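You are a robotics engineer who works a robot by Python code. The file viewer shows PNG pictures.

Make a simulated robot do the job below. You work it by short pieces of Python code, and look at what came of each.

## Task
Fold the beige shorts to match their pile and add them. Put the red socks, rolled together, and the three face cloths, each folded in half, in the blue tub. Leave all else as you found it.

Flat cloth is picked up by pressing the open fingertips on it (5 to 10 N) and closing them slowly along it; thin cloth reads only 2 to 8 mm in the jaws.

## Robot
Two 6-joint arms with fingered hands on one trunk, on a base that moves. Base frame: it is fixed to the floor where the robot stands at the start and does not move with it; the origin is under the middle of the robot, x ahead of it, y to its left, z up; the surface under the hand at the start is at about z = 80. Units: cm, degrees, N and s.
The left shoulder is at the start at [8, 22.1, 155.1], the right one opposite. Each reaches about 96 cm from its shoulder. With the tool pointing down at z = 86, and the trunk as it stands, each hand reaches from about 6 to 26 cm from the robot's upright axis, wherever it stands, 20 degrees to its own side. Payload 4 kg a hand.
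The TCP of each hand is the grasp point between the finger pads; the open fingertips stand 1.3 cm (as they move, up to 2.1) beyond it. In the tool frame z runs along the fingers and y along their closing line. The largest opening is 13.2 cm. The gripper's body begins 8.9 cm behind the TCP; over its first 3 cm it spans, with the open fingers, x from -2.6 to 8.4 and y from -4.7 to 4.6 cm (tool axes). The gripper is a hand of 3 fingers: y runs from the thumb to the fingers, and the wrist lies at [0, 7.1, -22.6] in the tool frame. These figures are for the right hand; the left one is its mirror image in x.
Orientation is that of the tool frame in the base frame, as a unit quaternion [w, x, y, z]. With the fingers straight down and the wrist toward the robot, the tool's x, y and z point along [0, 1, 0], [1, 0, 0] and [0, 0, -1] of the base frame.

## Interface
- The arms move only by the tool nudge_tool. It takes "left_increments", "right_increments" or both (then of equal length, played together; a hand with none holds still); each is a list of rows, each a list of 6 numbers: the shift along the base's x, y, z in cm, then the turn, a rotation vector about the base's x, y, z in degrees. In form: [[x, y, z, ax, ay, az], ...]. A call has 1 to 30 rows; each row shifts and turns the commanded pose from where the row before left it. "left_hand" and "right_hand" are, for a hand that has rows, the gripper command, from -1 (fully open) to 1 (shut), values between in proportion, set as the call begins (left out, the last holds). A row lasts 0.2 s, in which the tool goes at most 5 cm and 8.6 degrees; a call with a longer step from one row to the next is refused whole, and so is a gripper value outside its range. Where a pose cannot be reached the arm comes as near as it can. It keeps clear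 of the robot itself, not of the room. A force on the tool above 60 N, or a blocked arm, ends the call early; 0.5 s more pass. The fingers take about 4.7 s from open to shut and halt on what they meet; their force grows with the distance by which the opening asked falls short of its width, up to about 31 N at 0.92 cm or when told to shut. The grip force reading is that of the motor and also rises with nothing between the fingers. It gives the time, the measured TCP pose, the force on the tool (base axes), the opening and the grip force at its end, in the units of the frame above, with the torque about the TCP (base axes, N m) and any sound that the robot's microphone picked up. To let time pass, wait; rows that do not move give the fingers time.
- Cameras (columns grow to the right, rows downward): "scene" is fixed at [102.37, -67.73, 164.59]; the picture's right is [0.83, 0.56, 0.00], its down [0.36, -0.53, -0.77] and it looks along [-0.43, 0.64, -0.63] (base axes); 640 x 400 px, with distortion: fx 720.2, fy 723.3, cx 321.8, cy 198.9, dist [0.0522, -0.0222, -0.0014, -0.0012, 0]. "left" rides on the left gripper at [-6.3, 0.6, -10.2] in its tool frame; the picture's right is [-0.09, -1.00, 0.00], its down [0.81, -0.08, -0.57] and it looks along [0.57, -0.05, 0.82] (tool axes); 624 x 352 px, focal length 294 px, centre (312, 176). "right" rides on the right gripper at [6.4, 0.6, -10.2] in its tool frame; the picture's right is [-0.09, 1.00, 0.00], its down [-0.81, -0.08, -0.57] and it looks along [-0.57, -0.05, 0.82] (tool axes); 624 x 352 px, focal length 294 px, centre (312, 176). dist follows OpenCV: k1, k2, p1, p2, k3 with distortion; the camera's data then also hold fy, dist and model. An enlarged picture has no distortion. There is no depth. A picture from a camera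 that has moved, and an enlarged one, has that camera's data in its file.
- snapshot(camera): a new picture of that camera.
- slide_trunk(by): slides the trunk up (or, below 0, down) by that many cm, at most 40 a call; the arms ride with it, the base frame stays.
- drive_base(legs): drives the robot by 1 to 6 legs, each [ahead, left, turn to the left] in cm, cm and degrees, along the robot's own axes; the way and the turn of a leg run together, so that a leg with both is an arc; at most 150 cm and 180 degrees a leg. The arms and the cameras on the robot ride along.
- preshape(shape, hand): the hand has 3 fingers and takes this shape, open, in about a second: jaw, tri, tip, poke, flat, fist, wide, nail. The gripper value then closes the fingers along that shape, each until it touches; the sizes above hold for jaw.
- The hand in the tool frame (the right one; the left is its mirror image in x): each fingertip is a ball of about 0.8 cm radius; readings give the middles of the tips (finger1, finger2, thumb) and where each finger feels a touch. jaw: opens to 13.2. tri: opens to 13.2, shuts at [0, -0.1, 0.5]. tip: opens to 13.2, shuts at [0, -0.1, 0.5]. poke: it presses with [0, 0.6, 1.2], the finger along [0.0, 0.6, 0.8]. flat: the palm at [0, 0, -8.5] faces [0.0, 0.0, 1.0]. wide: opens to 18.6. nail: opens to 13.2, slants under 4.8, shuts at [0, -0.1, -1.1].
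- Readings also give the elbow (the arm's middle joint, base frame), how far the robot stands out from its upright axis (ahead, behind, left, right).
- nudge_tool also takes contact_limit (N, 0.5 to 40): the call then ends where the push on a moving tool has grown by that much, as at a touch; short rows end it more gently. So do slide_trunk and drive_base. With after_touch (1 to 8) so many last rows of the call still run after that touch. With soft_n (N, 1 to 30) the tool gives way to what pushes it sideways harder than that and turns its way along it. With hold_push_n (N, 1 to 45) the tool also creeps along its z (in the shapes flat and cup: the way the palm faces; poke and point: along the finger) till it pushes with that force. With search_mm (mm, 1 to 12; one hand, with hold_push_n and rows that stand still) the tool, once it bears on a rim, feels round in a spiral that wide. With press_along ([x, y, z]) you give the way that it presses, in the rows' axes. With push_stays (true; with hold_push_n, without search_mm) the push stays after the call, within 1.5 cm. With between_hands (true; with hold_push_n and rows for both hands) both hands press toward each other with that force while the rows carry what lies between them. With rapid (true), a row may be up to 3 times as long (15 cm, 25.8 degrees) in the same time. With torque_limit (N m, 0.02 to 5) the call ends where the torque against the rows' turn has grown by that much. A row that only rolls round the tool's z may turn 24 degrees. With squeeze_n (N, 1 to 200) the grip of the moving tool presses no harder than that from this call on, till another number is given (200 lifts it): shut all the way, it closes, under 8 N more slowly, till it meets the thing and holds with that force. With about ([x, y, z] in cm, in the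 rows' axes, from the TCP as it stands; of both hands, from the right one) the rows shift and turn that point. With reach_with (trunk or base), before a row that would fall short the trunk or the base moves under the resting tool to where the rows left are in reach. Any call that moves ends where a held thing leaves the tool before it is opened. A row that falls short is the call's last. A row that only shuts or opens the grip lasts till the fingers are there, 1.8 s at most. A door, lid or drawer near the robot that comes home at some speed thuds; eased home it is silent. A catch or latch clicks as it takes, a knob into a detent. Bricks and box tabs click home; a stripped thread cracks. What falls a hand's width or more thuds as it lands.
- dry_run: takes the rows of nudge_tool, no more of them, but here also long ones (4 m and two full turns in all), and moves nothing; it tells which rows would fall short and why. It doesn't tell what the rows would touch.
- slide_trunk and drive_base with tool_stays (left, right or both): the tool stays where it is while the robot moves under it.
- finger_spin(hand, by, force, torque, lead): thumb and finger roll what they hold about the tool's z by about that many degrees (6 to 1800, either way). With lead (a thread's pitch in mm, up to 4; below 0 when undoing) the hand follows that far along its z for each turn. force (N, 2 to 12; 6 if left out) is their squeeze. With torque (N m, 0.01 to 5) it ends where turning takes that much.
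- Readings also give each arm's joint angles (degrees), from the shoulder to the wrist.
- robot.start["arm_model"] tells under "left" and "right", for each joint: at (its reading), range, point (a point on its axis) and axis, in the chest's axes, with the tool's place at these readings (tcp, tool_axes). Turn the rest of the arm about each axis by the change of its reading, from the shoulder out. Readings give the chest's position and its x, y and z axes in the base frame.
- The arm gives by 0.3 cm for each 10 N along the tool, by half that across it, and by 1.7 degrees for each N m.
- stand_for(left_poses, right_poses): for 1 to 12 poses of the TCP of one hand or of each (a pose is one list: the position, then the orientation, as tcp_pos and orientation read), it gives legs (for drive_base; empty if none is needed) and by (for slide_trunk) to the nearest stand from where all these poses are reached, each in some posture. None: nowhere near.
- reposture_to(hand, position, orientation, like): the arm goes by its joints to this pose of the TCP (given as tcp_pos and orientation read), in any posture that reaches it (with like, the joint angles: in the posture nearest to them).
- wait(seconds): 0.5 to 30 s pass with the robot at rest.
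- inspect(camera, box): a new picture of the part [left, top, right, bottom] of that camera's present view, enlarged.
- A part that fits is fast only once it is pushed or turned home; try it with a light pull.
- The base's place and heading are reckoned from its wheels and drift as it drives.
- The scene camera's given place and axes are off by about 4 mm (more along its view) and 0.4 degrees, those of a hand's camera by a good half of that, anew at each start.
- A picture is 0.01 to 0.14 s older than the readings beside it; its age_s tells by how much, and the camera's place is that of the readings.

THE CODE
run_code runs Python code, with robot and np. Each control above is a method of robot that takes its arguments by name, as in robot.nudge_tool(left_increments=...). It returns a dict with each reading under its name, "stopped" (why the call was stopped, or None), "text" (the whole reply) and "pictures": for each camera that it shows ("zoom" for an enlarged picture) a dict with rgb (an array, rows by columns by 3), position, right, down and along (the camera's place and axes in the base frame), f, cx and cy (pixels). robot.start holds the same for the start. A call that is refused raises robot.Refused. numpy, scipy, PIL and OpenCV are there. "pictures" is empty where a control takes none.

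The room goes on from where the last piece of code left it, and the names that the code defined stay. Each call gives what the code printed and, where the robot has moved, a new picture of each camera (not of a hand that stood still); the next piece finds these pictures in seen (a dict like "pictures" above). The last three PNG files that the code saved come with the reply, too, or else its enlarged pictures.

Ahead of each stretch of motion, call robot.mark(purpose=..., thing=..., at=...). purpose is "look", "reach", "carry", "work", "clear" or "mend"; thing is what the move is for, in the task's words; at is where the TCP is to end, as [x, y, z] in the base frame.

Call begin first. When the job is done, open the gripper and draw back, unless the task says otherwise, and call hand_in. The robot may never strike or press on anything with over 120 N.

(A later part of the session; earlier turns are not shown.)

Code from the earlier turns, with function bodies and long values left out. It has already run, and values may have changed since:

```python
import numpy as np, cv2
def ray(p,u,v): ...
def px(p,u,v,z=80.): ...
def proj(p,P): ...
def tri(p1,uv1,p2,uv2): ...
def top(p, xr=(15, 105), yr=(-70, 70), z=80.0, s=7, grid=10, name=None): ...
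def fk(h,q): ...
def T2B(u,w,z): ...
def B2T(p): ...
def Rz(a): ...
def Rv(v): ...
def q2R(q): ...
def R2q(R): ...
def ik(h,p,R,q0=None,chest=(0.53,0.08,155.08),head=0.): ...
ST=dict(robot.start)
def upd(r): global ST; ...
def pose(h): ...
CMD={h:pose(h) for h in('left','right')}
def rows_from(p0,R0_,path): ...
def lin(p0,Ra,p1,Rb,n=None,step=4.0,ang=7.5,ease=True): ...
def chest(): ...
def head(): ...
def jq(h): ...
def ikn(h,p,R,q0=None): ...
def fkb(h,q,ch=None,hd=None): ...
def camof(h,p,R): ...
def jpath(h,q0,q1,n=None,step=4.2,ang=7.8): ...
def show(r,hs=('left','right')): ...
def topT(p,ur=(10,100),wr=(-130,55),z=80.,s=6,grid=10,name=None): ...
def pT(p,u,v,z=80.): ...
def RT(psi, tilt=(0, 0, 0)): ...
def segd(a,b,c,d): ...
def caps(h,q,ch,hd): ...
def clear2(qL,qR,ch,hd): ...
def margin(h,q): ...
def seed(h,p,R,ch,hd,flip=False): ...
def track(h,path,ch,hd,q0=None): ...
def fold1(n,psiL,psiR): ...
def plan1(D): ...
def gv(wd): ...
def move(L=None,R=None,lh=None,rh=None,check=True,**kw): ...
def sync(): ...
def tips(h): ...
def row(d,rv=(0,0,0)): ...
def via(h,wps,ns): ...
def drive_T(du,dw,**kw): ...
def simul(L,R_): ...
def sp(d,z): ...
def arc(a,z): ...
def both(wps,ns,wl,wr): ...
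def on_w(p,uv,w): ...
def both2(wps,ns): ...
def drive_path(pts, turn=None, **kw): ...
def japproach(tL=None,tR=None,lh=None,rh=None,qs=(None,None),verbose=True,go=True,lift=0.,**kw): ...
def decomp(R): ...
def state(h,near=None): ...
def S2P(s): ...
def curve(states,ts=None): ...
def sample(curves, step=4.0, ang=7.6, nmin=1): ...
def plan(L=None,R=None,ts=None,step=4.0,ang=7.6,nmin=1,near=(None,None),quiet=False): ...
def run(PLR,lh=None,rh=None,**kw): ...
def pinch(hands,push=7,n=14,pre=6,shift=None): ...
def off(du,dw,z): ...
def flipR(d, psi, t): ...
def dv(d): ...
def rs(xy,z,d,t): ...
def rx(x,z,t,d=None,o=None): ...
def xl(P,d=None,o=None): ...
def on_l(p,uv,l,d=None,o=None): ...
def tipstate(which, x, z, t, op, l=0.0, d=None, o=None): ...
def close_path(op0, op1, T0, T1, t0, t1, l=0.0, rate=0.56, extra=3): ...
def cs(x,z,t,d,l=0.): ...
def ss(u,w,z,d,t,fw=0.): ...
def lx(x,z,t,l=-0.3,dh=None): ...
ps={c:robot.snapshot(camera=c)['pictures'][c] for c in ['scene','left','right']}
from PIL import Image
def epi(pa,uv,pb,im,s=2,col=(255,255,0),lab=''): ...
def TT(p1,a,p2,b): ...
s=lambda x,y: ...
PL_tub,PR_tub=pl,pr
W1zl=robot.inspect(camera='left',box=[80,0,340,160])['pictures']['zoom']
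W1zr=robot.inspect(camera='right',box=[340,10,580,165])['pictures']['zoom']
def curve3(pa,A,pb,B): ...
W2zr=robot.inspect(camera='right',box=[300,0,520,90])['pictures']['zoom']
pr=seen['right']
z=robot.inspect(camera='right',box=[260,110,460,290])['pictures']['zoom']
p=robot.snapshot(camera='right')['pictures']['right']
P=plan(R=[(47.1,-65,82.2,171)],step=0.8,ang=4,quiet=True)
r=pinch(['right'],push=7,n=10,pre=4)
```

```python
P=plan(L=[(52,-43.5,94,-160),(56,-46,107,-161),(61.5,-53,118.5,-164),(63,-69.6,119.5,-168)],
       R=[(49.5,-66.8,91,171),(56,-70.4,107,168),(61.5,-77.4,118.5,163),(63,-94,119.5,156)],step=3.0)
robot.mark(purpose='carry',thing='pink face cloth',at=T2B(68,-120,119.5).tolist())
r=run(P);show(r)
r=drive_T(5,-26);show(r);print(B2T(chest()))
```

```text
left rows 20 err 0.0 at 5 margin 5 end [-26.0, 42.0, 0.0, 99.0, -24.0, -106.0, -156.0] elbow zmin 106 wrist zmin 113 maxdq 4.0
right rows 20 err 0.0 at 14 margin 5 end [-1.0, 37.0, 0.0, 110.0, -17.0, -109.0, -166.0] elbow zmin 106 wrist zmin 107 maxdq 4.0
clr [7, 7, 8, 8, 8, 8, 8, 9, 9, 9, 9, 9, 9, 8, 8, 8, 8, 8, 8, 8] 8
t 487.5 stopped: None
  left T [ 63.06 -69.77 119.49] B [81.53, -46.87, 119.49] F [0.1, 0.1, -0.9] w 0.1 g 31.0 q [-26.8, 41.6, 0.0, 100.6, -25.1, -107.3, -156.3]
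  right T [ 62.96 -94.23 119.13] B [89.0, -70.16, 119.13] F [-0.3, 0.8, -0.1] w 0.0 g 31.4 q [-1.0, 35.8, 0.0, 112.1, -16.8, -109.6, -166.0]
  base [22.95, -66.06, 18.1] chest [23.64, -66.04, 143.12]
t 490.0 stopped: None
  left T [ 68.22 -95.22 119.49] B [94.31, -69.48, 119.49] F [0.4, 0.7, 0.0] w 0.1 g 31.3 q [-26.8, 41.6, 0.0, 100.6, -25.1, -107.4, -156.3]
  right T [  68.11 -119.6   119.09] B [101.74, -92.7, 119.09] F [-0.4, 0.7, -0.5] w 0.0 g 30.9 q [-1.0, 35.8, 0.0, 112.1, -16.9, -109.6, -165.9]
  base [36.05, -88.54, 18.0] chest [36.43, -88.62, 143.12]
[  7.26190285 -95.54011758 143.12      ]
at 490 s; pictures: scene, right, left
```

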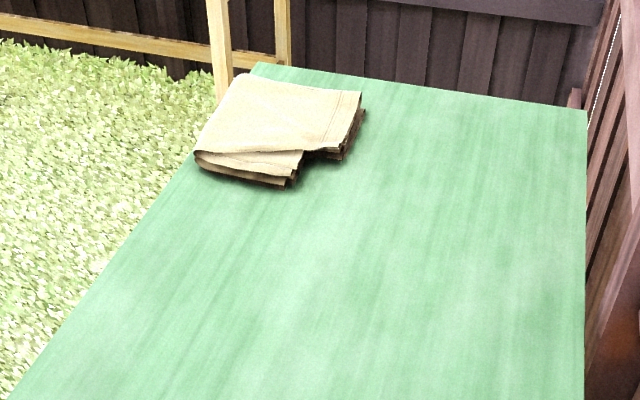

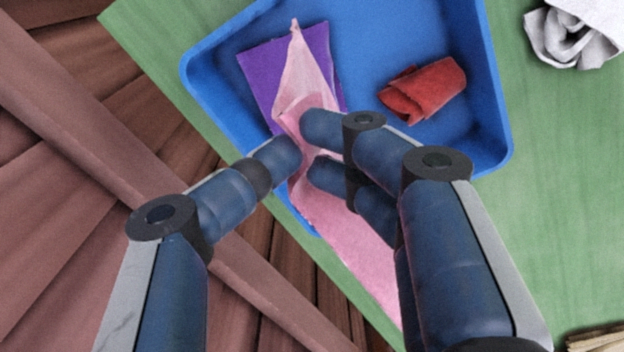

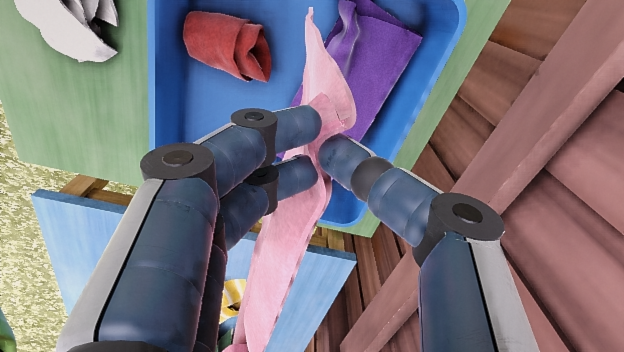

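```python
pl,pr=seen['left'],seen['right']
for z in (92,94): print('corners',pT(pl,311,8,z),pT(pr,295,20,z))
print('purple',pT(pr,328,20,81.2),pT(pr,236,55,81.2),pT(pl,423,37,81.2),'socks far end',pT(pl,270,60,83),pT(pr,378,96,83))
ims=[topT(p,(40,92),(-134,-80),89.5,s=10,grid=5) for p in (pl,pr)]
Image.fromarray(np.hstack(ims)).save('a.png')
```

```text
corners [ 67.2 -92.4  92. ] [  69.  -121.9   92. ]
corners [ 67.1 -92.2  94. ] [  68.8 -122.1   94. ]
purple [  66.  -118.6   81.2] [  80.7 -121.3   81.2] [ 84.7 -91.9  81.2] socks far end [  63.4 -101.6   83. ] [  64.1 -105.1   83. ]
at 490 s; pictures: a.png
```

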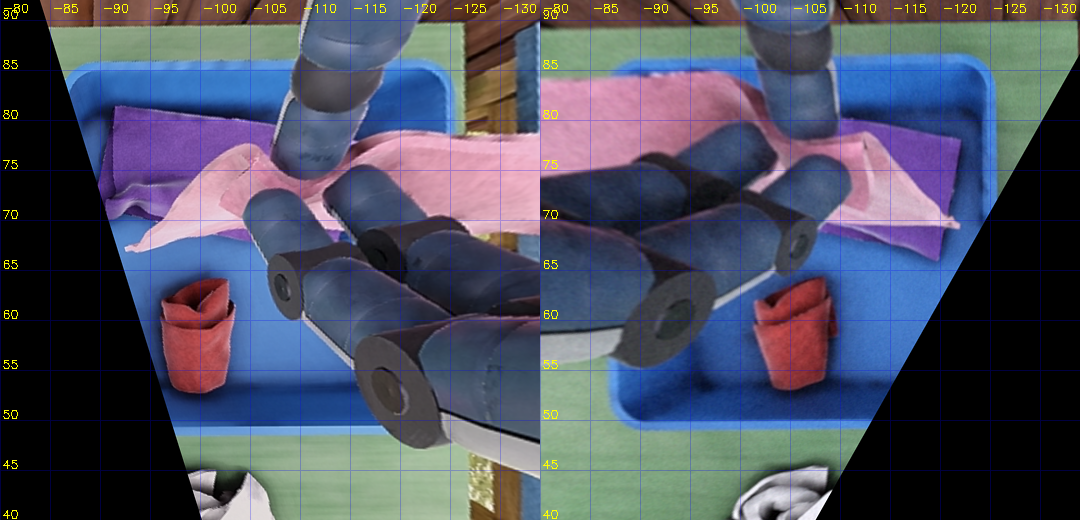

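```python
wl,wr=-93.7,-118.1
P=plan(L=[(69,wl,113,-168),(69.8,wl,108,-168),(74,wl-.3,105,-168),(78.7,wl-.6,101,-168),(81,wl-.8,96,-168)],
       R=[(65.5,wr,113,157),(65.3,wr,108,157),(69.7,wr-.3,105,157),(75,wr-.6,101,157),(78,wr-.8,96,157)],step=1.6)
robot.mark(purpose='work',thing='pink face cloth',at=T2B(78,wr-.8,96).tolist())
r=run(P);show(r)
```

```text
left rows 19 err 0.0 at 8 margin 10 end [-21.0, 44.0, 0.0, 51.0, -23.0, -62.0, -142.0] elbow zmin 113 wrist zmin 119 maxdq 4.0
right rows 19 err 0.0 at 14 margin 7 end [-2.0, 31.0, 0.0, 74.0, -17.0, -69.0, -155.0] elbow zmin 109 wrist zmin 119 maxdq 4.0
clr [8, 8, 8, 8, 8, 8, 9, 9, 9, 9, 9, 9, 9, 8, 8, 8, 8, 8, 8] 8
t 494.8 stopped: None
  left T [ 80.95 -94.34  96.05] B [106.14, -64.71, 96.05] F [-0.4, 0.1, 0.4] w 0.12 g 31.1 q [-21.0, 43.4, 0.0, 53.5, -23.0, -63.3, -142.8]
  right T [  77.95 -118.75   96.05] B [110.83, -88.85, 96.05] F [0.0, 0.6, -0.4] w 0.0 g 31.1 q [-1.4, 30.7, 0.0, 75.8, -16.5, -69.8, -154.7]
  base [36.05, -88.53, 18.0] chest [36.39, -88.46, 143.12]
at 495 s; pictures: scene, right, left
```

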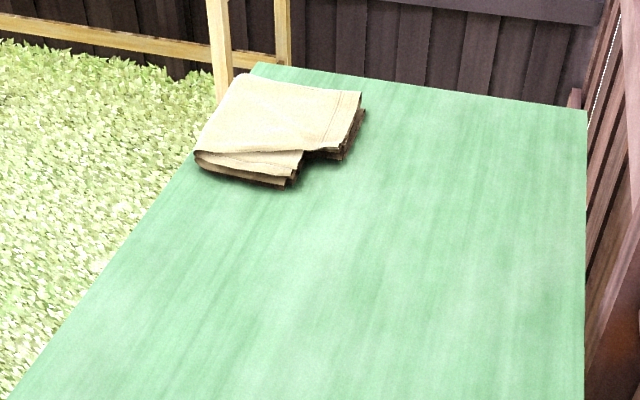

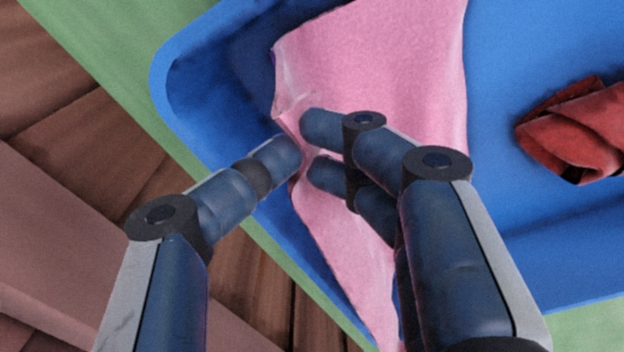

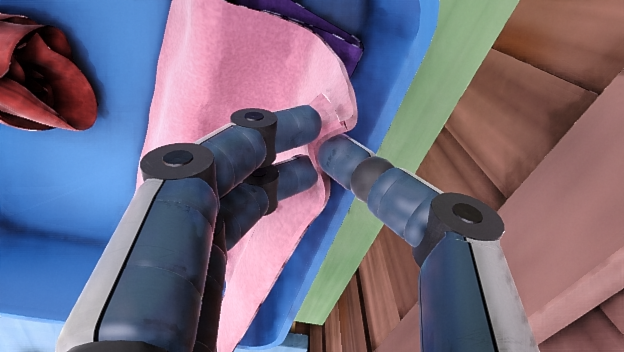

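```python
pl,pr=seen['left'],seen['right']
ims=[topT(p,(55,92),(-130,-82),81.8,s=12,grid=5) for p in (pl,pr)]
Image.fromarray(np.hstack(ims)).save('a.png')
print('L edge',[pT(pl,*uv,81.6).tolist() for uv in [(172,1),(158,70),(140,160)]],'side',[pT(pl,*uv,82.2).tolist() for uv in [(232,1),(280,17),(320,38)]])
print('R edge',[pT(pr,*uv,81.3).tolist() for uv in [(468,1),(463,50),(467,140)]],'side',[pT(pr,*uv,82).tolist() for uv in [(355,1),(310,20),(275,45)]])
```

```text
L edge [[70.0, -93.0, 81.6], [69.1, -98.4, 81.6], [67.5, -108.0, 81.6]] side [[74.3, -91.7, 82.2], [77.7, -91.6, 82.2], [80.9, -92.1, 82.2]]
R edge [[65.9, -117.2, 81.3], [66.9, -113.9, 81.3], [68.4, -105.5, 81.3]] side [[73.2, -121.2, 82.0], [76.6, -121.7, 82.0], [79.7, -121.5, 82.0]]
at 495 s; pictures: a.png
```

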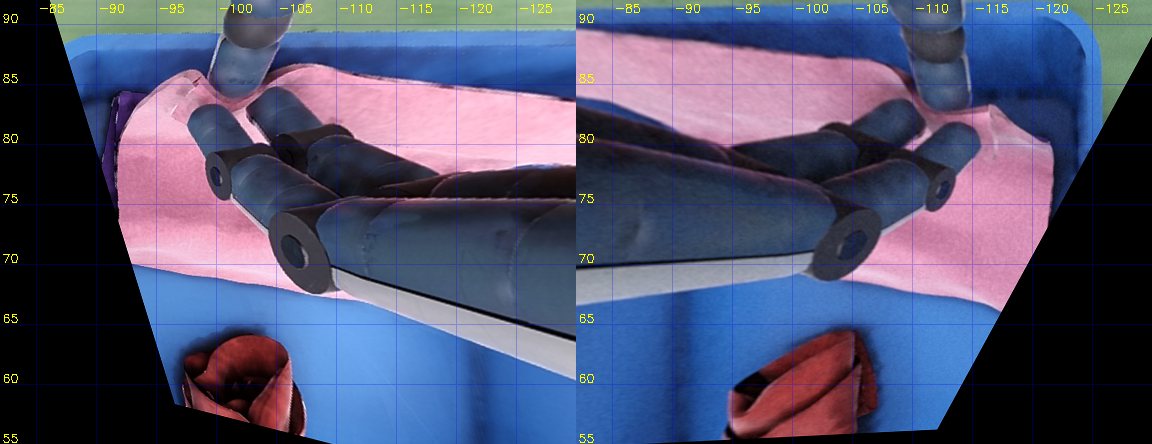

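```python
P=plan(L=[(79,-94.2,91.3,-169),(75.5,-93.9,87.5,-171),(72.2,-93.6,85.5,-173)],
       R=[(75.5,-118.6,91.3,157),(71.5,-118.3,87.5,158),(67.9,-118,85.3,160)],step=1.3)
robot.mark(purpose='work',thing='pink face cloth',at=T2B(67.9,-118,85.3).tolist())
r=run(P);show(r)
```

```text
left rows 12 err 0.0 at 3 margin 28 end [-23.0, 27.0, 0.0, 64.0, -22.0, -57.0, -144.0] elbow zmin 112 wrist zmin 108 maxdq 3.0
right rows 12 err 0.0 at 8 margin 18 end [-2.0, 13.0, 0.0, 84.0, -16.0, -60.0, -154.0] elbow zmin 107 wrist zmin 108 maxdq 2.0
clr [8, 8, 8, 9, 9, 9, 9, 9, 9, 9, 9, 9] 9
t 497.9 stopped: None
  left T [ 72.16 -93.58  85.49] B [97.55, -66.7, 85.49] F [0.9, 0.8, 0.2] w 0.12 g 31.2 q [-22.9, 26.7, 0.0, 64.5, -22.4, -57.4, -143.6]
  right T [  67.94 -117.9    85.27] B [101.05, -91.13, 85.27] F [-0.2, 0.5, -0.1] w 0.0 g 31.3 q [-2.4, 12.5, 0.0, 84.9, -16.3, -60.3, -154.5]
  base [36.05, -88.53, 18.0] chest [36.27, -88.47, 143.12]
at 498 s; pictures: scene, right, left
```

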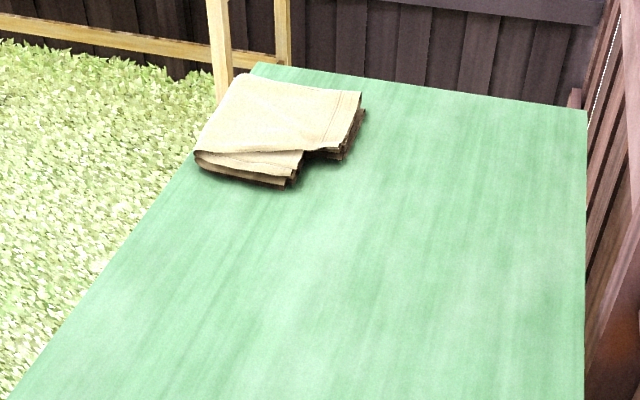

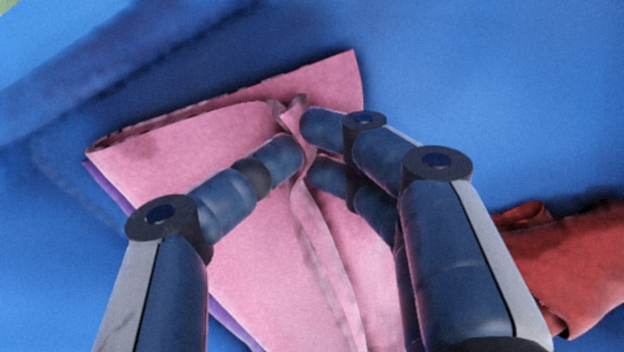

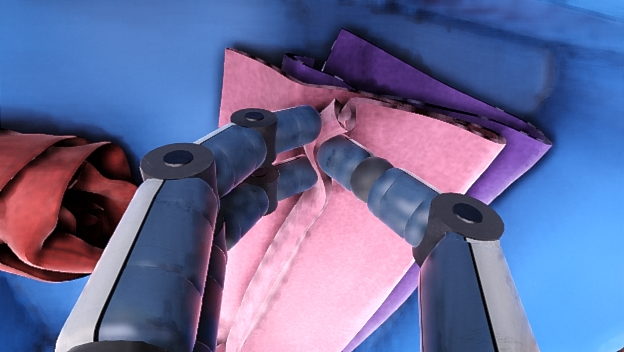

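```python
pl,pr=seen['left'],seen['right']
for z in (81.3,82): print('L corner',pT(pl,225,47,z),'R corner',pT(pr,353,49,z))
for z in (82.2,82.8): print('L fold',pT(pl,505,141,z),'R fold',pT(pr,85,151,z))
zl=robot.inspect(camera='left',box=[210,20,560,220])['pictures']['zoom']
zr=robot.inspect(camera='right',box=[70,35,400,220])['pictures']['zoom']
Image.fromarray(zl['rgb']).resize((1248,704),Image.LANCZOS).save('a.png')
Image.fromarray(zr['rgb']).resize((1248,704),Image.LANCZOS).save('b.png')
```

```text
L corner [ 67.6 -91.   81.3] R corner [  64.9 -120.2   81.3]
L corner [ 67.7 -90.8  82. ] R corner [  64.9 -120.4   82. ]
L fold [ 82.1 -92.3  82.2] R fold [  79.3 -121.7   82.2]
L fold [ 81.6 -92.1  82.8] R fold [  78.7 -121.8   82.8]
at 498 s; pictures: a.png, b.png
```

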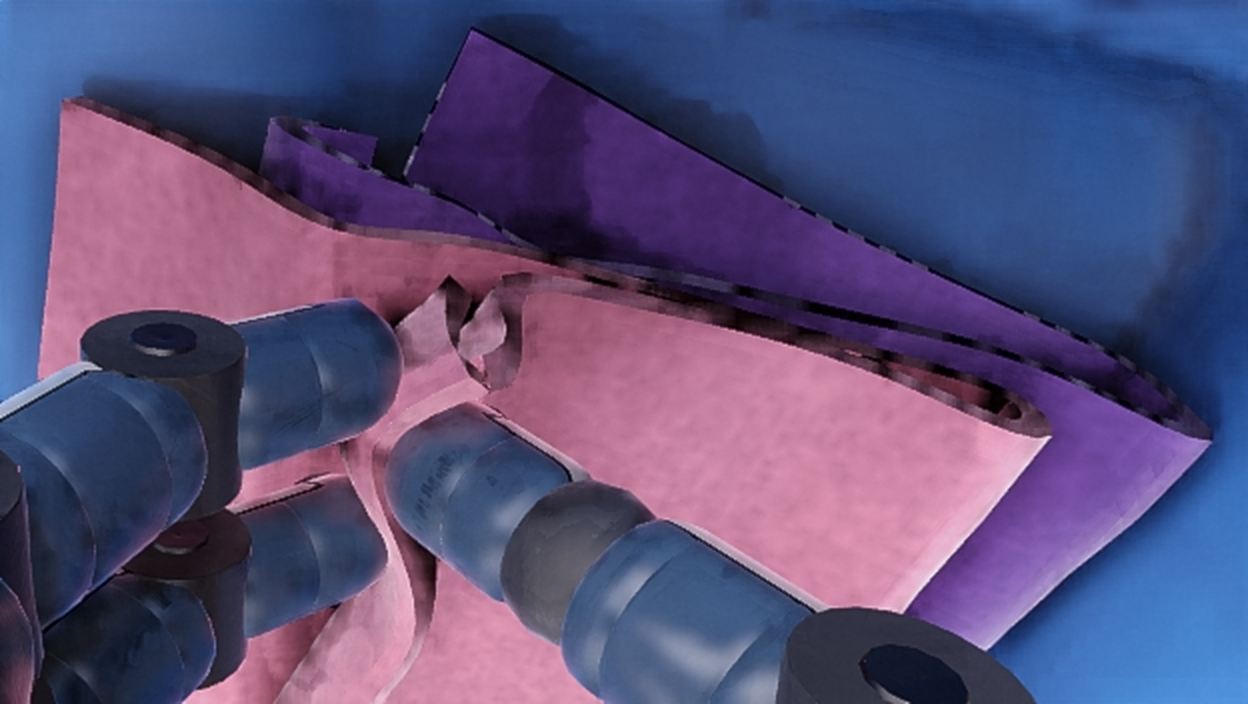

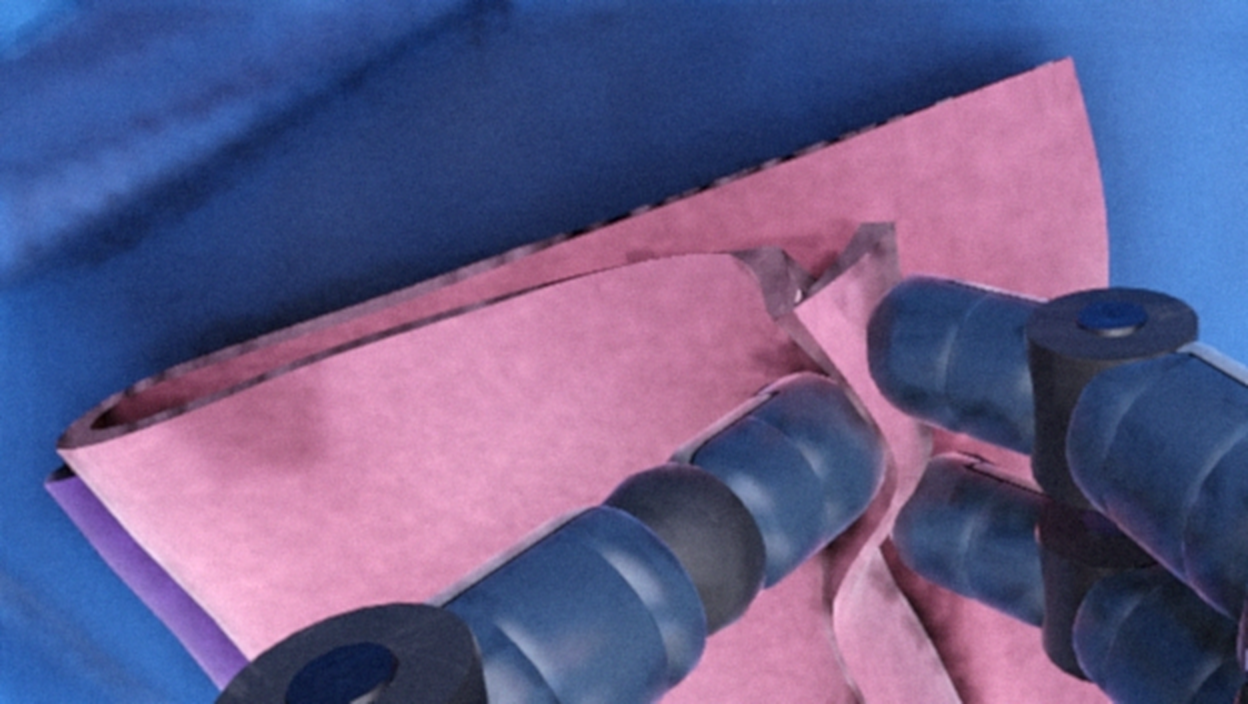

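```python
P=plan(L=[(71.2,-93.3,85.6,-173)],R=[(67.7,-118,85.4,160)],step=0.5,quiet=True)
r=run(P)
robot.mark(purpose='clear',thing='pink face cloth',at=T2B(64,-117,98).tolist())
P=plan(L=[(70.2,-93.3,85.7,-173)],R=[(66.8,-118,85.5,160)],nmin=5,quiet=True)
r=run(P,lh=gv(3.4),rh=gv(3.4))
P=plan(L=[(69.8,-93.2,89,-172),(67,-92,98,-170)],R=[(66.4,-117.8,89,159),(64,-117,98,157)],step=2.2,quiet=True)
r=run(P);show(r)
```

```text
t 502.7 stopped: None
  left T [ 66.95 -92.05  98.05] B [92.12, -66.86, 98.05] F [0.4, 0.8, -0.3] w 3.4 g 0.1 q [-23.9, 20.6, 0.0, 95.1, -21.0, -81.4, -149.5]
  right T [  64.02 -117.01   98.  ] B [97.05, -91.5, 98.0] F [-0.1, -0.5, 0.0] w 3.35 g 0.2 q [-4.2, 11.0, 0.0, 108.7, -17.2, -82.9, -156.4]
  base [36.05, -88.53, 18.0] chest [36.24, -88.48, 143.12]
at 503 s; pictures: scene, right, left
```

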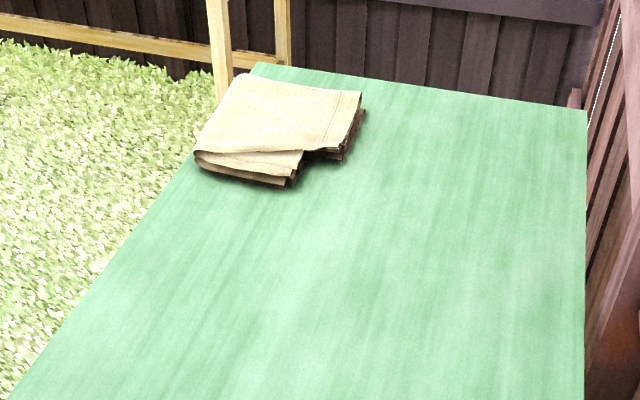

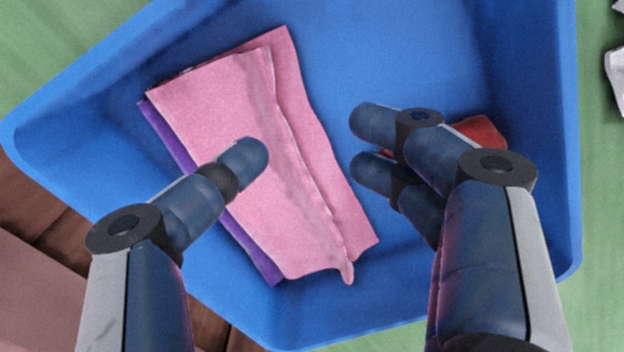

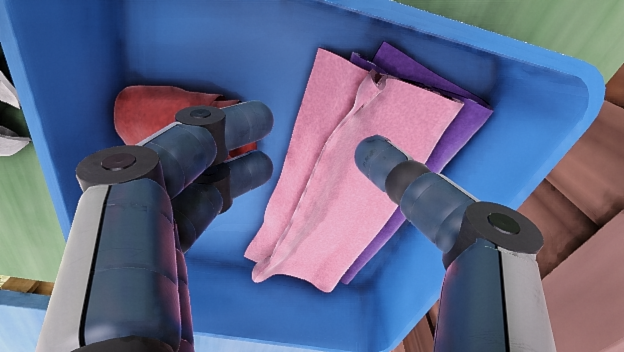

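```python
pl,pr=seen['left'],seen['right']
zl=robot.inspect(camera='left',box=[230,30,500,300])['pictures']['zoom']
zr=robot.inspect(camera='right',box=[130,15,400,295])['pictures']['zoom']
ims=[topT(p,(58,90),(-128,-84),82.3,s=14,grid=5) for p in (zl,zr)]
Image.fromarray(np.hstack(ims)).save('a.png')
zl2=robot.inspect(camera='left',box=[300,35,460,125])['pictures']['zoom']
zr2=robot.inspect(camera='right',box=[190,15,350,105])['pictures']['zoom']
zl3=robot.inspect(camera='left',box=[220,225,340,300])['pictures']['zoom']
zr3=robot.inspect(camera='right',box=[280,220,400,295])['pictures']['zoom']
Image.fromarray(np.vstack([np.hstack([zl2['rgb'],zr2['rgb']]),np.hstack([zr3['rgb'],zl3['rgb']])])).save('b.png')
```

```text
at 503 s; pictures: a.png, b.png
```

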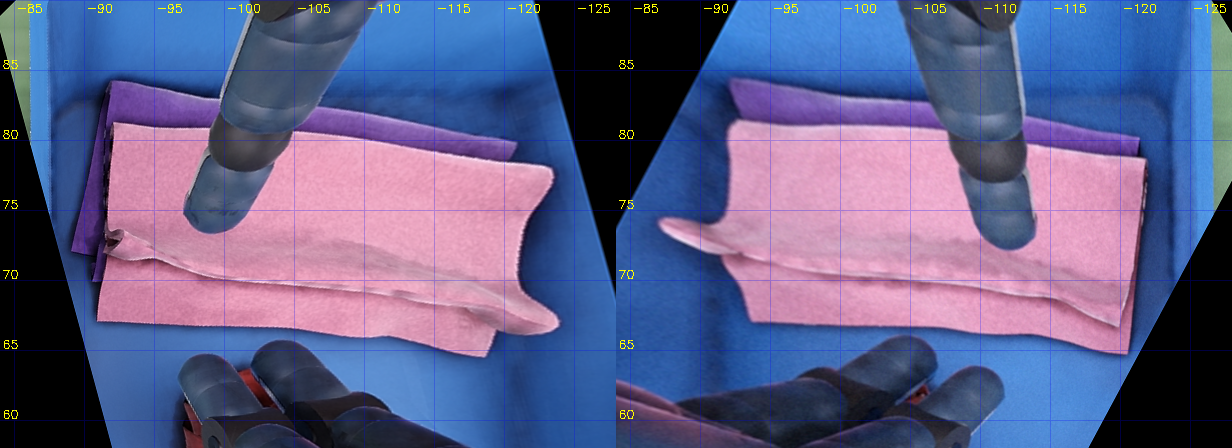

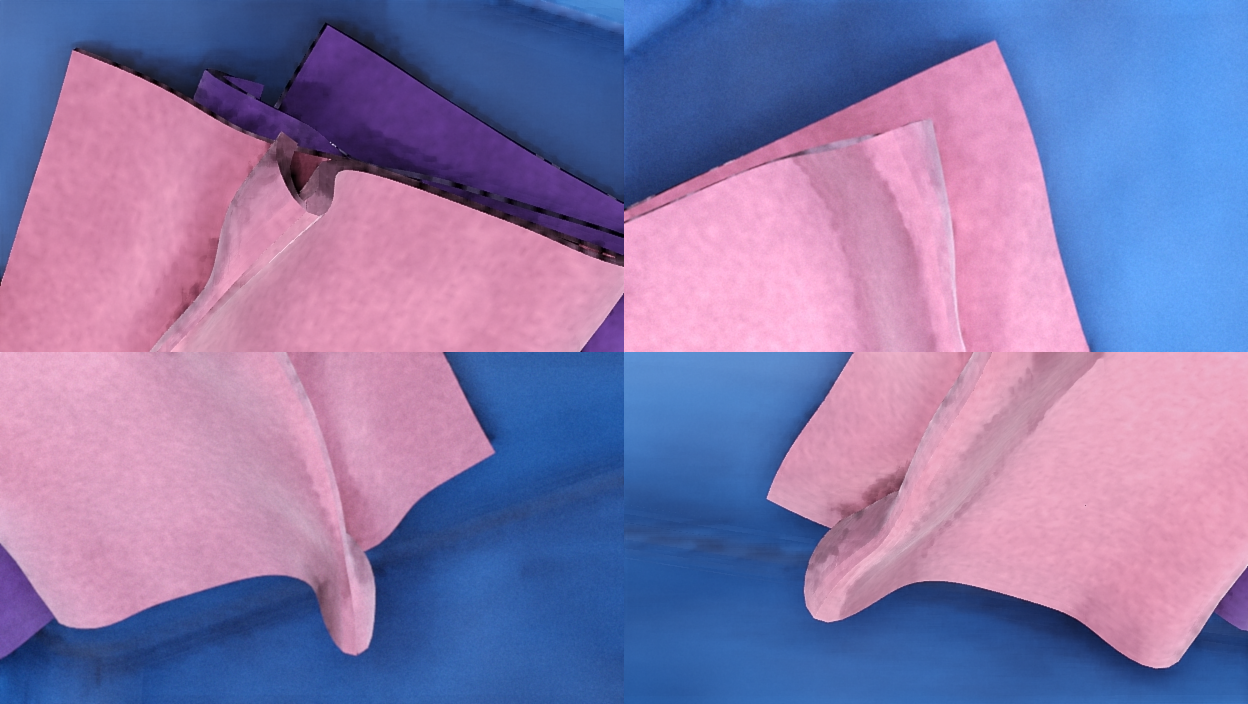

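```python
print('L ridge top',TT(zl2,(315,212),zr3,(355,303)),'L foot',pT(zl2,283,133,82.5),'L lower corner',pT(zl2,75,48,81))
print('R ridge top',TT(zr2,(306,121),zl3,(201,268)),'R lower corner',TT(zr2,(372,41),zl3,(143,146)))
print('L lower corner',TT(zl2,(75,48),zr3,(494,101)))
for z in (83.5,84.3): print(z,[pT(zl2,*uv,z).tolist() for uv in [(315,212),(270,255),(215,305),(180,340)]],[pT(zr2,*uv,z).tolist() for uv in [(306,121),(310,200),(325,280),(332,345)]])
```

```text
L ridge top (array([ 72.3, -91.9,  85.8]), np.float64(0.03)) L foot [ 72.  -91.3  82.5] L lower corner [ 67.3 -91.1  81. ]
R ridge top (array([  66.6, -120.1,   84.8]), np.float64(0.72)) R lower corner (array([  64.7, -120.3,   81. ]), np.float64(0.34))
L lower corner (array([ 67.4, -91.3,  80.3]), np.float64(0.25))
83.5 [[73.1, -92.5, 83.5], [72.5, -93.7, 83.5], [71.7, -95.1, 83.5], [71.2, -96.1, 83.5]] [[66.5, -119.9, 83.5], [67.2, -118.6, 83.5], [67.9, -117.0, 83.5], [68.5, -115.7, 83.5]]
84.3 [[72.8, -92.3, 84.3], [72.2, -93.4, 84.3], [71.5, -94.8, 84.3], [71.0, -95.8, 84.3]] [[66.3, -120.0, 84.3], [67.0, -118.7, 84.3], [67.6, -117.2, 84.3], [68.3, -115.9, 84.3]]
at 503 s; pictures: none, as the robot has not moved
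```

```python
robot.mark(purpose='mend',thing='pink face cloth',at=T2B(68.6,-92.9,85).tolist())
P=plan(L=[(71.8,-93.2,89,-176),(72.2,-93.3,85.0,-178)],R=[(66.9,-118.2,89,159),(67.2,-118.4,84.4,158)],step=1.8)
r=run(P,lh=gv(2.6),rh=gv(2.6));show(r)
```

```text
left rows 9 err 0.0 at 7 margin 22 end [-22.0, 27.0, 0.0, 63.0, -19.0, -54.0, -150.0] elbow zmin 110 wrist zmin 108 maxdq 4.0
right rows 9 err 0.0 at 0 margin 16 end [-2.0, 12.0, 0.0, 84.0, -18.0, -60.0, -152.0] elbow zmin 107 wrist zmin 107 maxdq 3.0
clr [9, 10, 10, 10, 10, 10, 11, 11, 11] 11
t 505.0 stopped: None
  left T [ 72.19 -93.28  84.95] B [97.48, -66.41, 84.95] F [0.9, 0.7, 0.3] w 2.55 g 0.0 q [-22.2, 25.9, 0.0, 64.8, -19.3, -54.8, -149.6]
  right T [  67.14 -118.4    84.34] B [100.44, -91.86, 84.34] F [0.0, -0.2, 0.2] w 2.42 g 0.1 q [-1.9, 11.7, 0.0, 84.6, -17.3, -60.3, -152.2]
  base [36.05, -88.53, 18.0] chest [36.29, -88.47, 143.12]
at 505 s; pictures: scene, right, left
```

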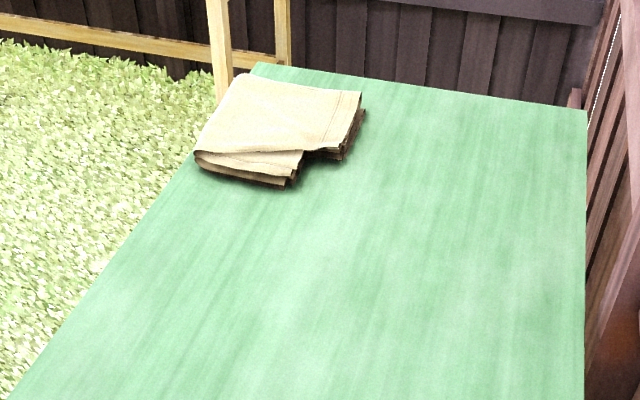

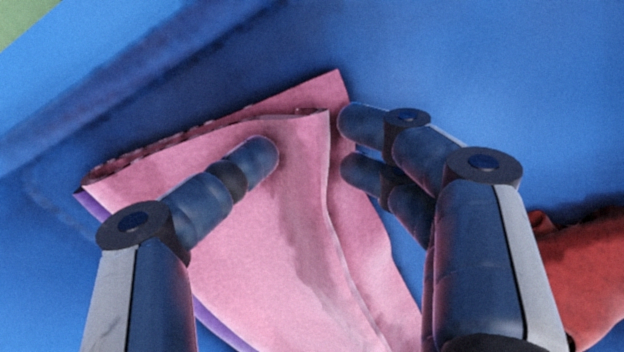

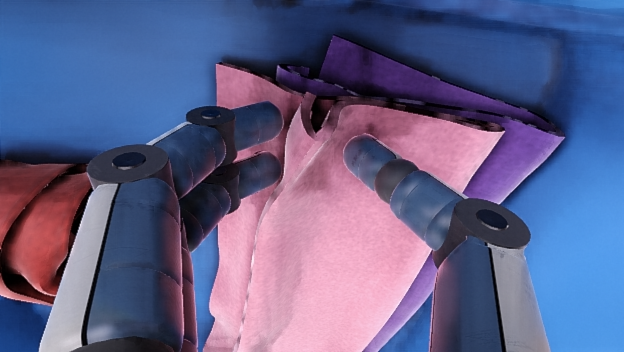

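```python
r=move([CMD['left']]*9,[CMD['right']]*9,lh=1,rh=1,squeeze_n=4);show(r);print(ST['left_fingertips'],ST['right_fingertips'])
P=plan(L=[(70.3,-93.2,85.3,-176),(68.3,-93.0,84.8,-174)],R=[(66.3,-118.4,84.7,159),(65.5,-118.3,84.3,161)],step=0.7,quiet=True)
r=run(P);show(r)
```

```text
t 508.6 stopped: None
  left T [ 72.17 -93.28  84.97] B [97.46, -66.41, 84.97] F [0.7, 0.5, 0.6] w 0.0 g 3.9 q [-22.2, 25.9, 0.0, 64.8, -19.3, -54.7, -149.6]
  right T [  67.12 -118.4    84.37] B [100.42, -91.86, 84.37] F [0.0, 0.0, 0.4] w 0.0 g 4.3 q [-2.0, 11.7, 0.0, 84.7, -17.3, -60.3, -152.2]
  base [36.05, -88.53, 18.0] chest [36.27, -88.48, 143.12]
[[-1.21, 0.72, 0.66], [1.21, 0.71, 0.7], [0.03, -1.24, 0.55]] [[1.18, 0.59, 0.65], [-1.17, 0.74, 0.73], [0.02, -0.94, 0.62]]
t 510.3 stopped: None
  left T [ 68.33 -93.02  84.86] B [93.73, -67.35, 84.86] F [0.8, 0.5, 0.6] w 0.0 g 3.6 q [-24.0, 19.8, 0.0, 73.9, -22.1, -59.5, -144.7]
  right T [  65.56 -118.32   84.33] B [98.91, -92.27, 84.33] F [0.6, 0.2, -0.1] w 0.0 g 3.8 q [-1.9, 8.7, 0.0, 88.3, -15.7, -59.6, -155.8]
  base [36.05, -88.53, 18.0] chest [36.23, -88.48, 143.12]
at 510 s; pictures: scene, right, left
```

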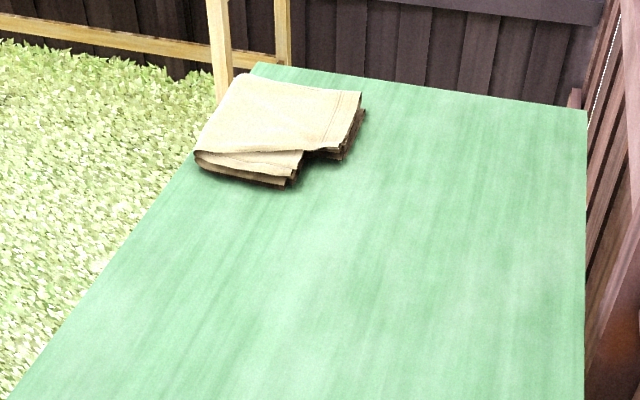

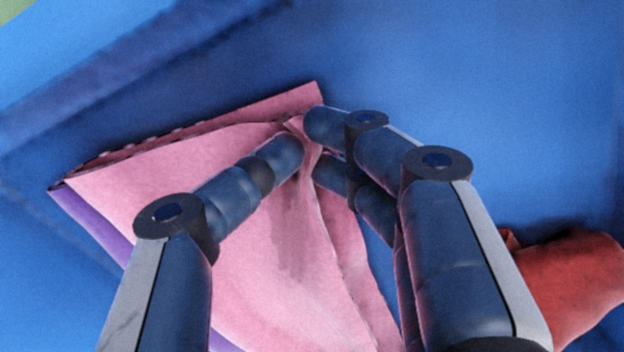

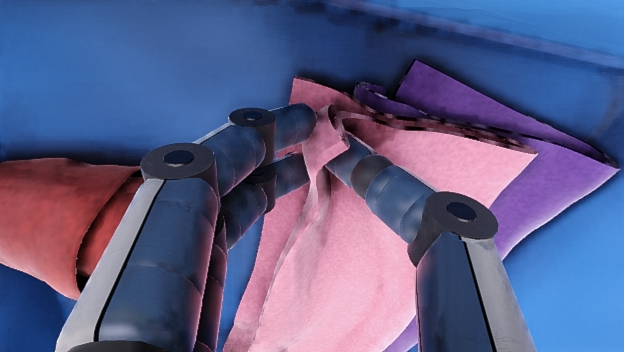

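```python
pl,pr=seen['left'],seen['right']
print(pT(pl,294,77,81),pT(pr,316,80,81),pT(pl,538,153,82.5),pT(pr,62,180,82.3))
robot.mark(purpose='clear',thing='pink face cloth',at=T2B(62,-117,98).tolist())
P=plan(L=[(67.8,-93.0,84.9,-174)],R=[(65.2,-118.3,84.4,161)],nmin=5,quiet=True)
r=run(P,lh=gv(3.2),rh=gv(3.2))
P=plan(L=[(67.6,-93,89,-173),(65,-92,98,-170)],R=[(65,-118,89,160),(62,-117,98,157)],step=2.2,quiet=True)
r=run(P);show(r)
```

```text
[ 67.1 -91.   81. ] [  64.6 -120.3   81. ] [ 79.5 -91.9  82.5] [  78.4 -121.4   82.3]
t 513.6 stopped: None
  left T [ 64.95 -92.03  97.93] B [90.21, -67.46, 97.93] F [-0.3, 0.5, -0.4] w 3.1 g 0.1 q [-25.0, 18.0, 0.0, 98.8, -21.8, -82.7, -148.7]
  right T [  61.97 -116.99   98.04] B [95.09, -92.11, 98.04] F [-0.1, -0.2, 0.0] w 3.08 g 0.0 q [-4.4, 8.3, 0.0, 112.4, -17.2, -84.0, -156.4]
  base [36.05, -88.53, 18.0] chest [36.21, -88.49, 143.12]
at 514 s; pictures: scene, right, left
```

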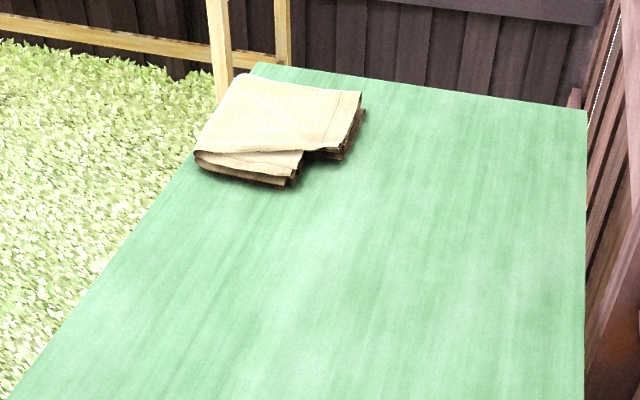

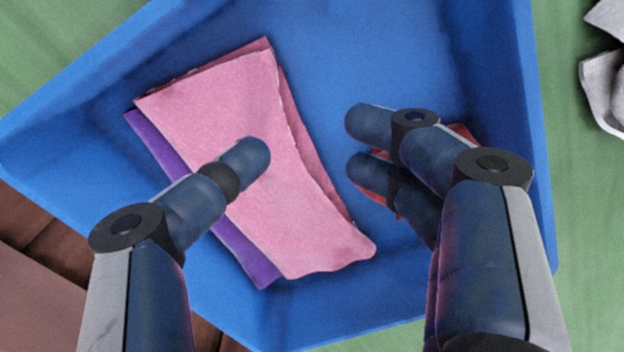

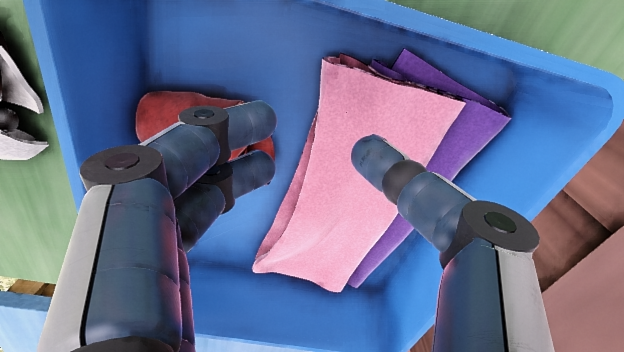

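```python
zl=robot.inspect(camera='left',box=[240,35,520,300])['pictures']['zoom']
zr=robot.inspect(camera='right',box=[115,25,390,295])['pictures']['zoom']
ims=[topT(p,(58,90),(-128,-84),82.3,s=14,grid=5) for p in (zl,zr)]
zl2=robot.inspect(camera='left',box=[305,35,465,125])['pictures']['zoom']
zr2=robot.inspect(camera='right',box=[170,25,330,115])['pictures']['zoom']
top=np.hstack(ims); bot=np.hstack([zl2['rgb'],zr2['rgb']])[:,:top.shape[1]]
Image.fromarray(np.vstack([top,bot])).save('a.png')
ims=[topT(p,(20,48),(-114,-86),82,s=15,grid=5) for p in (W1zl,W1zr,W2zr)]
ims2=[topT(p,(20,48),(-114,-86),82,s=15,grid=5) for p in (ps['left'],PL_tub,PR_tub)]
Image.fromarray(np.vstack([np.hstack(ims),np.hstack(ims2)])).save('b.png')
```

```text
at 514 s; pictures: a.png, b.png
```

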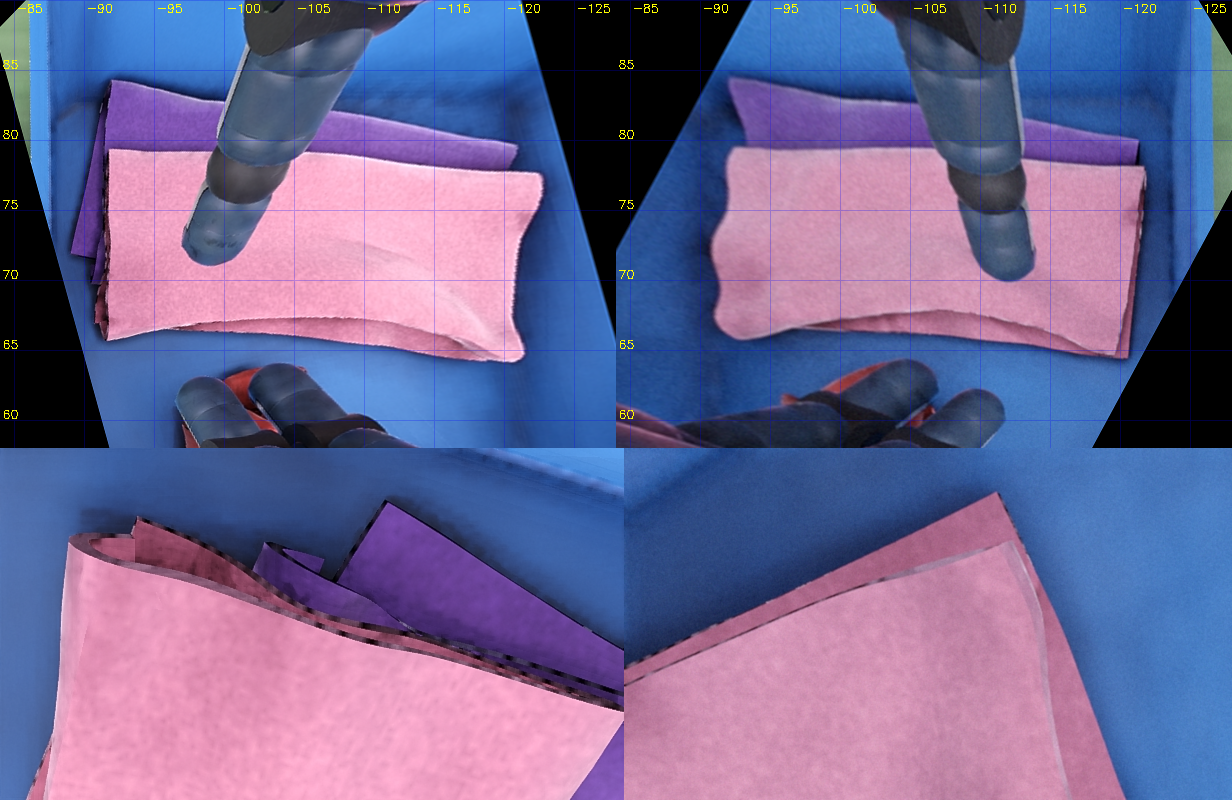

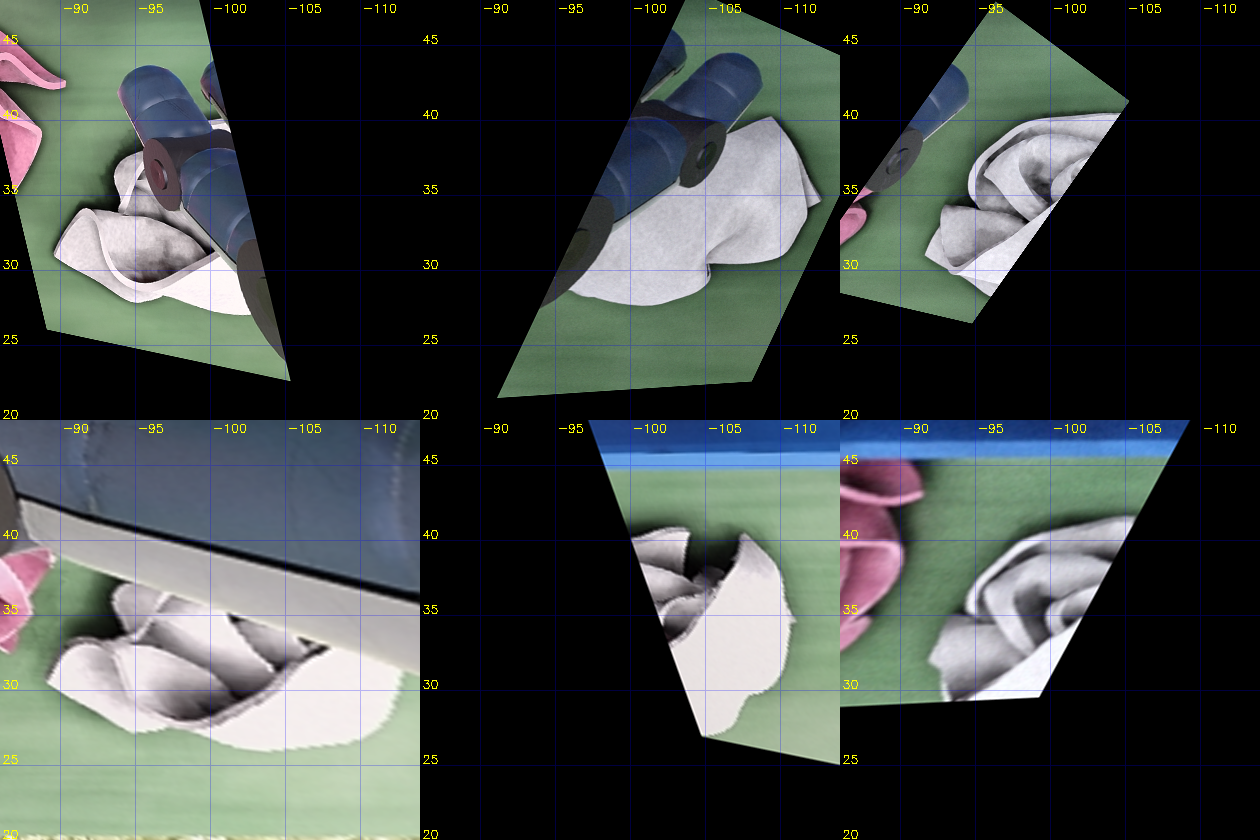

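```python
robot.mark(purpose='reach',thing='white face cloth',at=T2B(31.5,-91,90).tolist())
r=drive_T(-10,14);print(B2T(chest()))
P=plan(L=[(42,-85,97,-150),(31,-90,91,-126)],R=[(48,-111,100,152),(44,-120,101,143)],step=3.2)
r=run(P,squeeze_n=200);show(r)
```

```text
[ -2.8792533  -81.86712405 143.12      ]
left rows 9 err 1.13 at 8 margin 0 end [-58.0, 6.0, 0.0, 102.0, -42.0, -115.0, -85.0] elbow zmin 106 wrist zmin 113 maxdq 9.0
right rows 9 err 0.0 at 5 margin 6 end [19.0, 3.0, 0.0, 123.0, -11.0, -88.0, -166.0] elbow zmin 106 wrist zmin 121 maxdq 3.0
clr [9, 8, 7, 7, 6, 6, 5, 4, 4] 4
DRY: left hand would fall short: row 9 (row 9: joint 5 at its end (1 is at the shoulder); short by 2.7 cm and 5.0 degrees; the last pose is in reach with the trunk moved by 10.0 cm; with reach_with the robot looks for a place from which the rows are in reach)
left fingertips at the last pose, as now bent (base frame): [[55.4, -77.9, 90.5], [57.7, -78.6, 90.5], [58.0, -73.6, 90.6]]
right fingertips at the last pose, as now bent (base frame): [[76.2, -100.9, 100.5], [77.0, -98.6, 100.5], [81.2, -101.3, 100.5]]
Traceback (most recent call last):
  File "code195", line 4, in <module>
    r=run(P,squeeze_n=200);show(r)
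  File "code57", line 49, in run
    return move(L,R_,lh,rh,**kw)
  File "code17", line 10, in move
    print('DRY:',d['text']); raise RuntimeError('falls short')
                             ^^^^^^^^^^^^^^^^^^^^^^^^^^^^^^^^^
RuntimeError: falls short
at 516 s; pictures: scene, right, left
```

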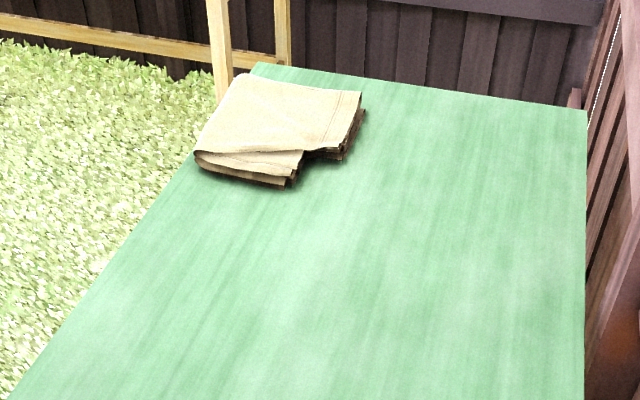

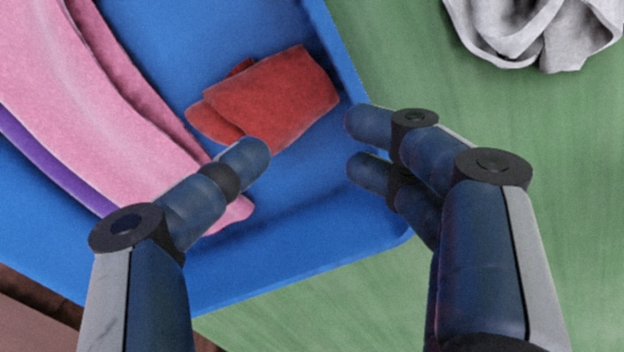

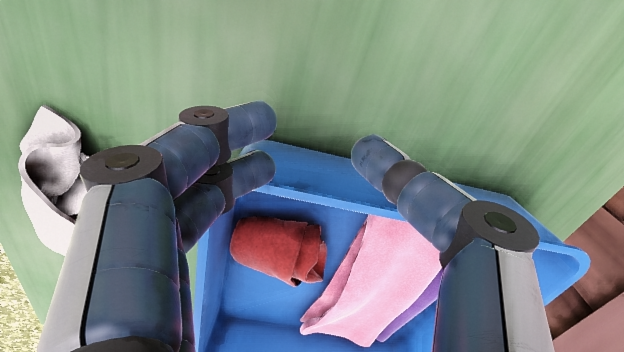

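```python
pl,pr=seen['left'],seen['right']
zl=robot.inspect(camera='left',box=[0,95,130,200])['pictures']['zoom']
zr=robot.inspect(camera='right',box=[430,0,624,85])['pictures']['zoom']
Image.fromarray(zl['rgb']).resize((1248,704),Image.LANCZOS).save('a.png')
Image.fromarray(zr['rgb']).resize((1248,704),Image.LANCZOS).save('b.png')
print('Q1',pT(pl,41,105,80.5),TT(pl,(41,105),W1zl,(290/2,100/2)))
for z in (80.5,81.5): print(z,[pT(W1zl,x/2,y/2,z).tolist() for x,y in [(290,100),(400,180),(455,245),(240,190),(160,340),(300,275)]])
for z in (81.7,84,86,88):
  for psi in (-124,-130,-136):
    q,e=ikn('left',T2B(31,-91.5,z),RT(psi),q0=np.array([-58.0, 6.0, 0.0, 102.0, -42.0, -105.0, -85.0]));print(z,psi,q.round(0),round(e,2))
```

```text
Q1 [ 30.5 -90.   80.5] (array([ 30.3, -90. ,  80.3]), np.float64(0.14))
80.5 [[30.3, -90.0, 80.5], [32.4, -91.0, 80.5], [33.4, -92.0, 80.5], [29.1, -92.0, 80.5], [27.0, -95.6, 80.5], [30.2, -93.4, 80.5]]
81.5 [[30.8, -89.7, 81.5], [32.8, -90.7, 81.5], [33.8, -91.7, 81.5], [29.7, -91.6, 81.5], [27.6, -95.2, 81.5], [30.7, -93.1, 81.5]]
81.7 -124 [ -59.    9.    0.   84.  -37. -108.  -72.] 0.0
81.7 -130 [ -60.    7.    0.   85.  -39. -105.  -76.] 0.0
81.7 -136 [ -60.    6.    0.   86.  -39. -101.  -81.] 0.0
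84 -124 [ -59.    8.    0.   88.  -38. -111.  -74.] 0.0
84 -130 [ -60.    7.    0.   89.  -39. -108.  -79.] 0.0
84 -136 [ -60.    6.    0.   90.  -40. -104.  -84.] 0.0
86 -124 [ -59.    9.    0.   91.  -39. -113.  -76.] 0.0
86 -130 [ -60.    7.    0.   92.  -40. -110.  -81.] 0.0
86 -136 [ -60.    6.    0.   94.  -40. -107.  -86.] 0.0
88 -124 [ -59.    8.    0.   94.  -40. -115.  -79.] 0.32
88 -130 [ -60.    8.    0.   95.  -41. -113.  -83.] 0.0
88 -136 [ -60.    7.    0.   97.  -41. -109.  -88.] 0.0
at 516 s; pictures: a.png, b.png
```

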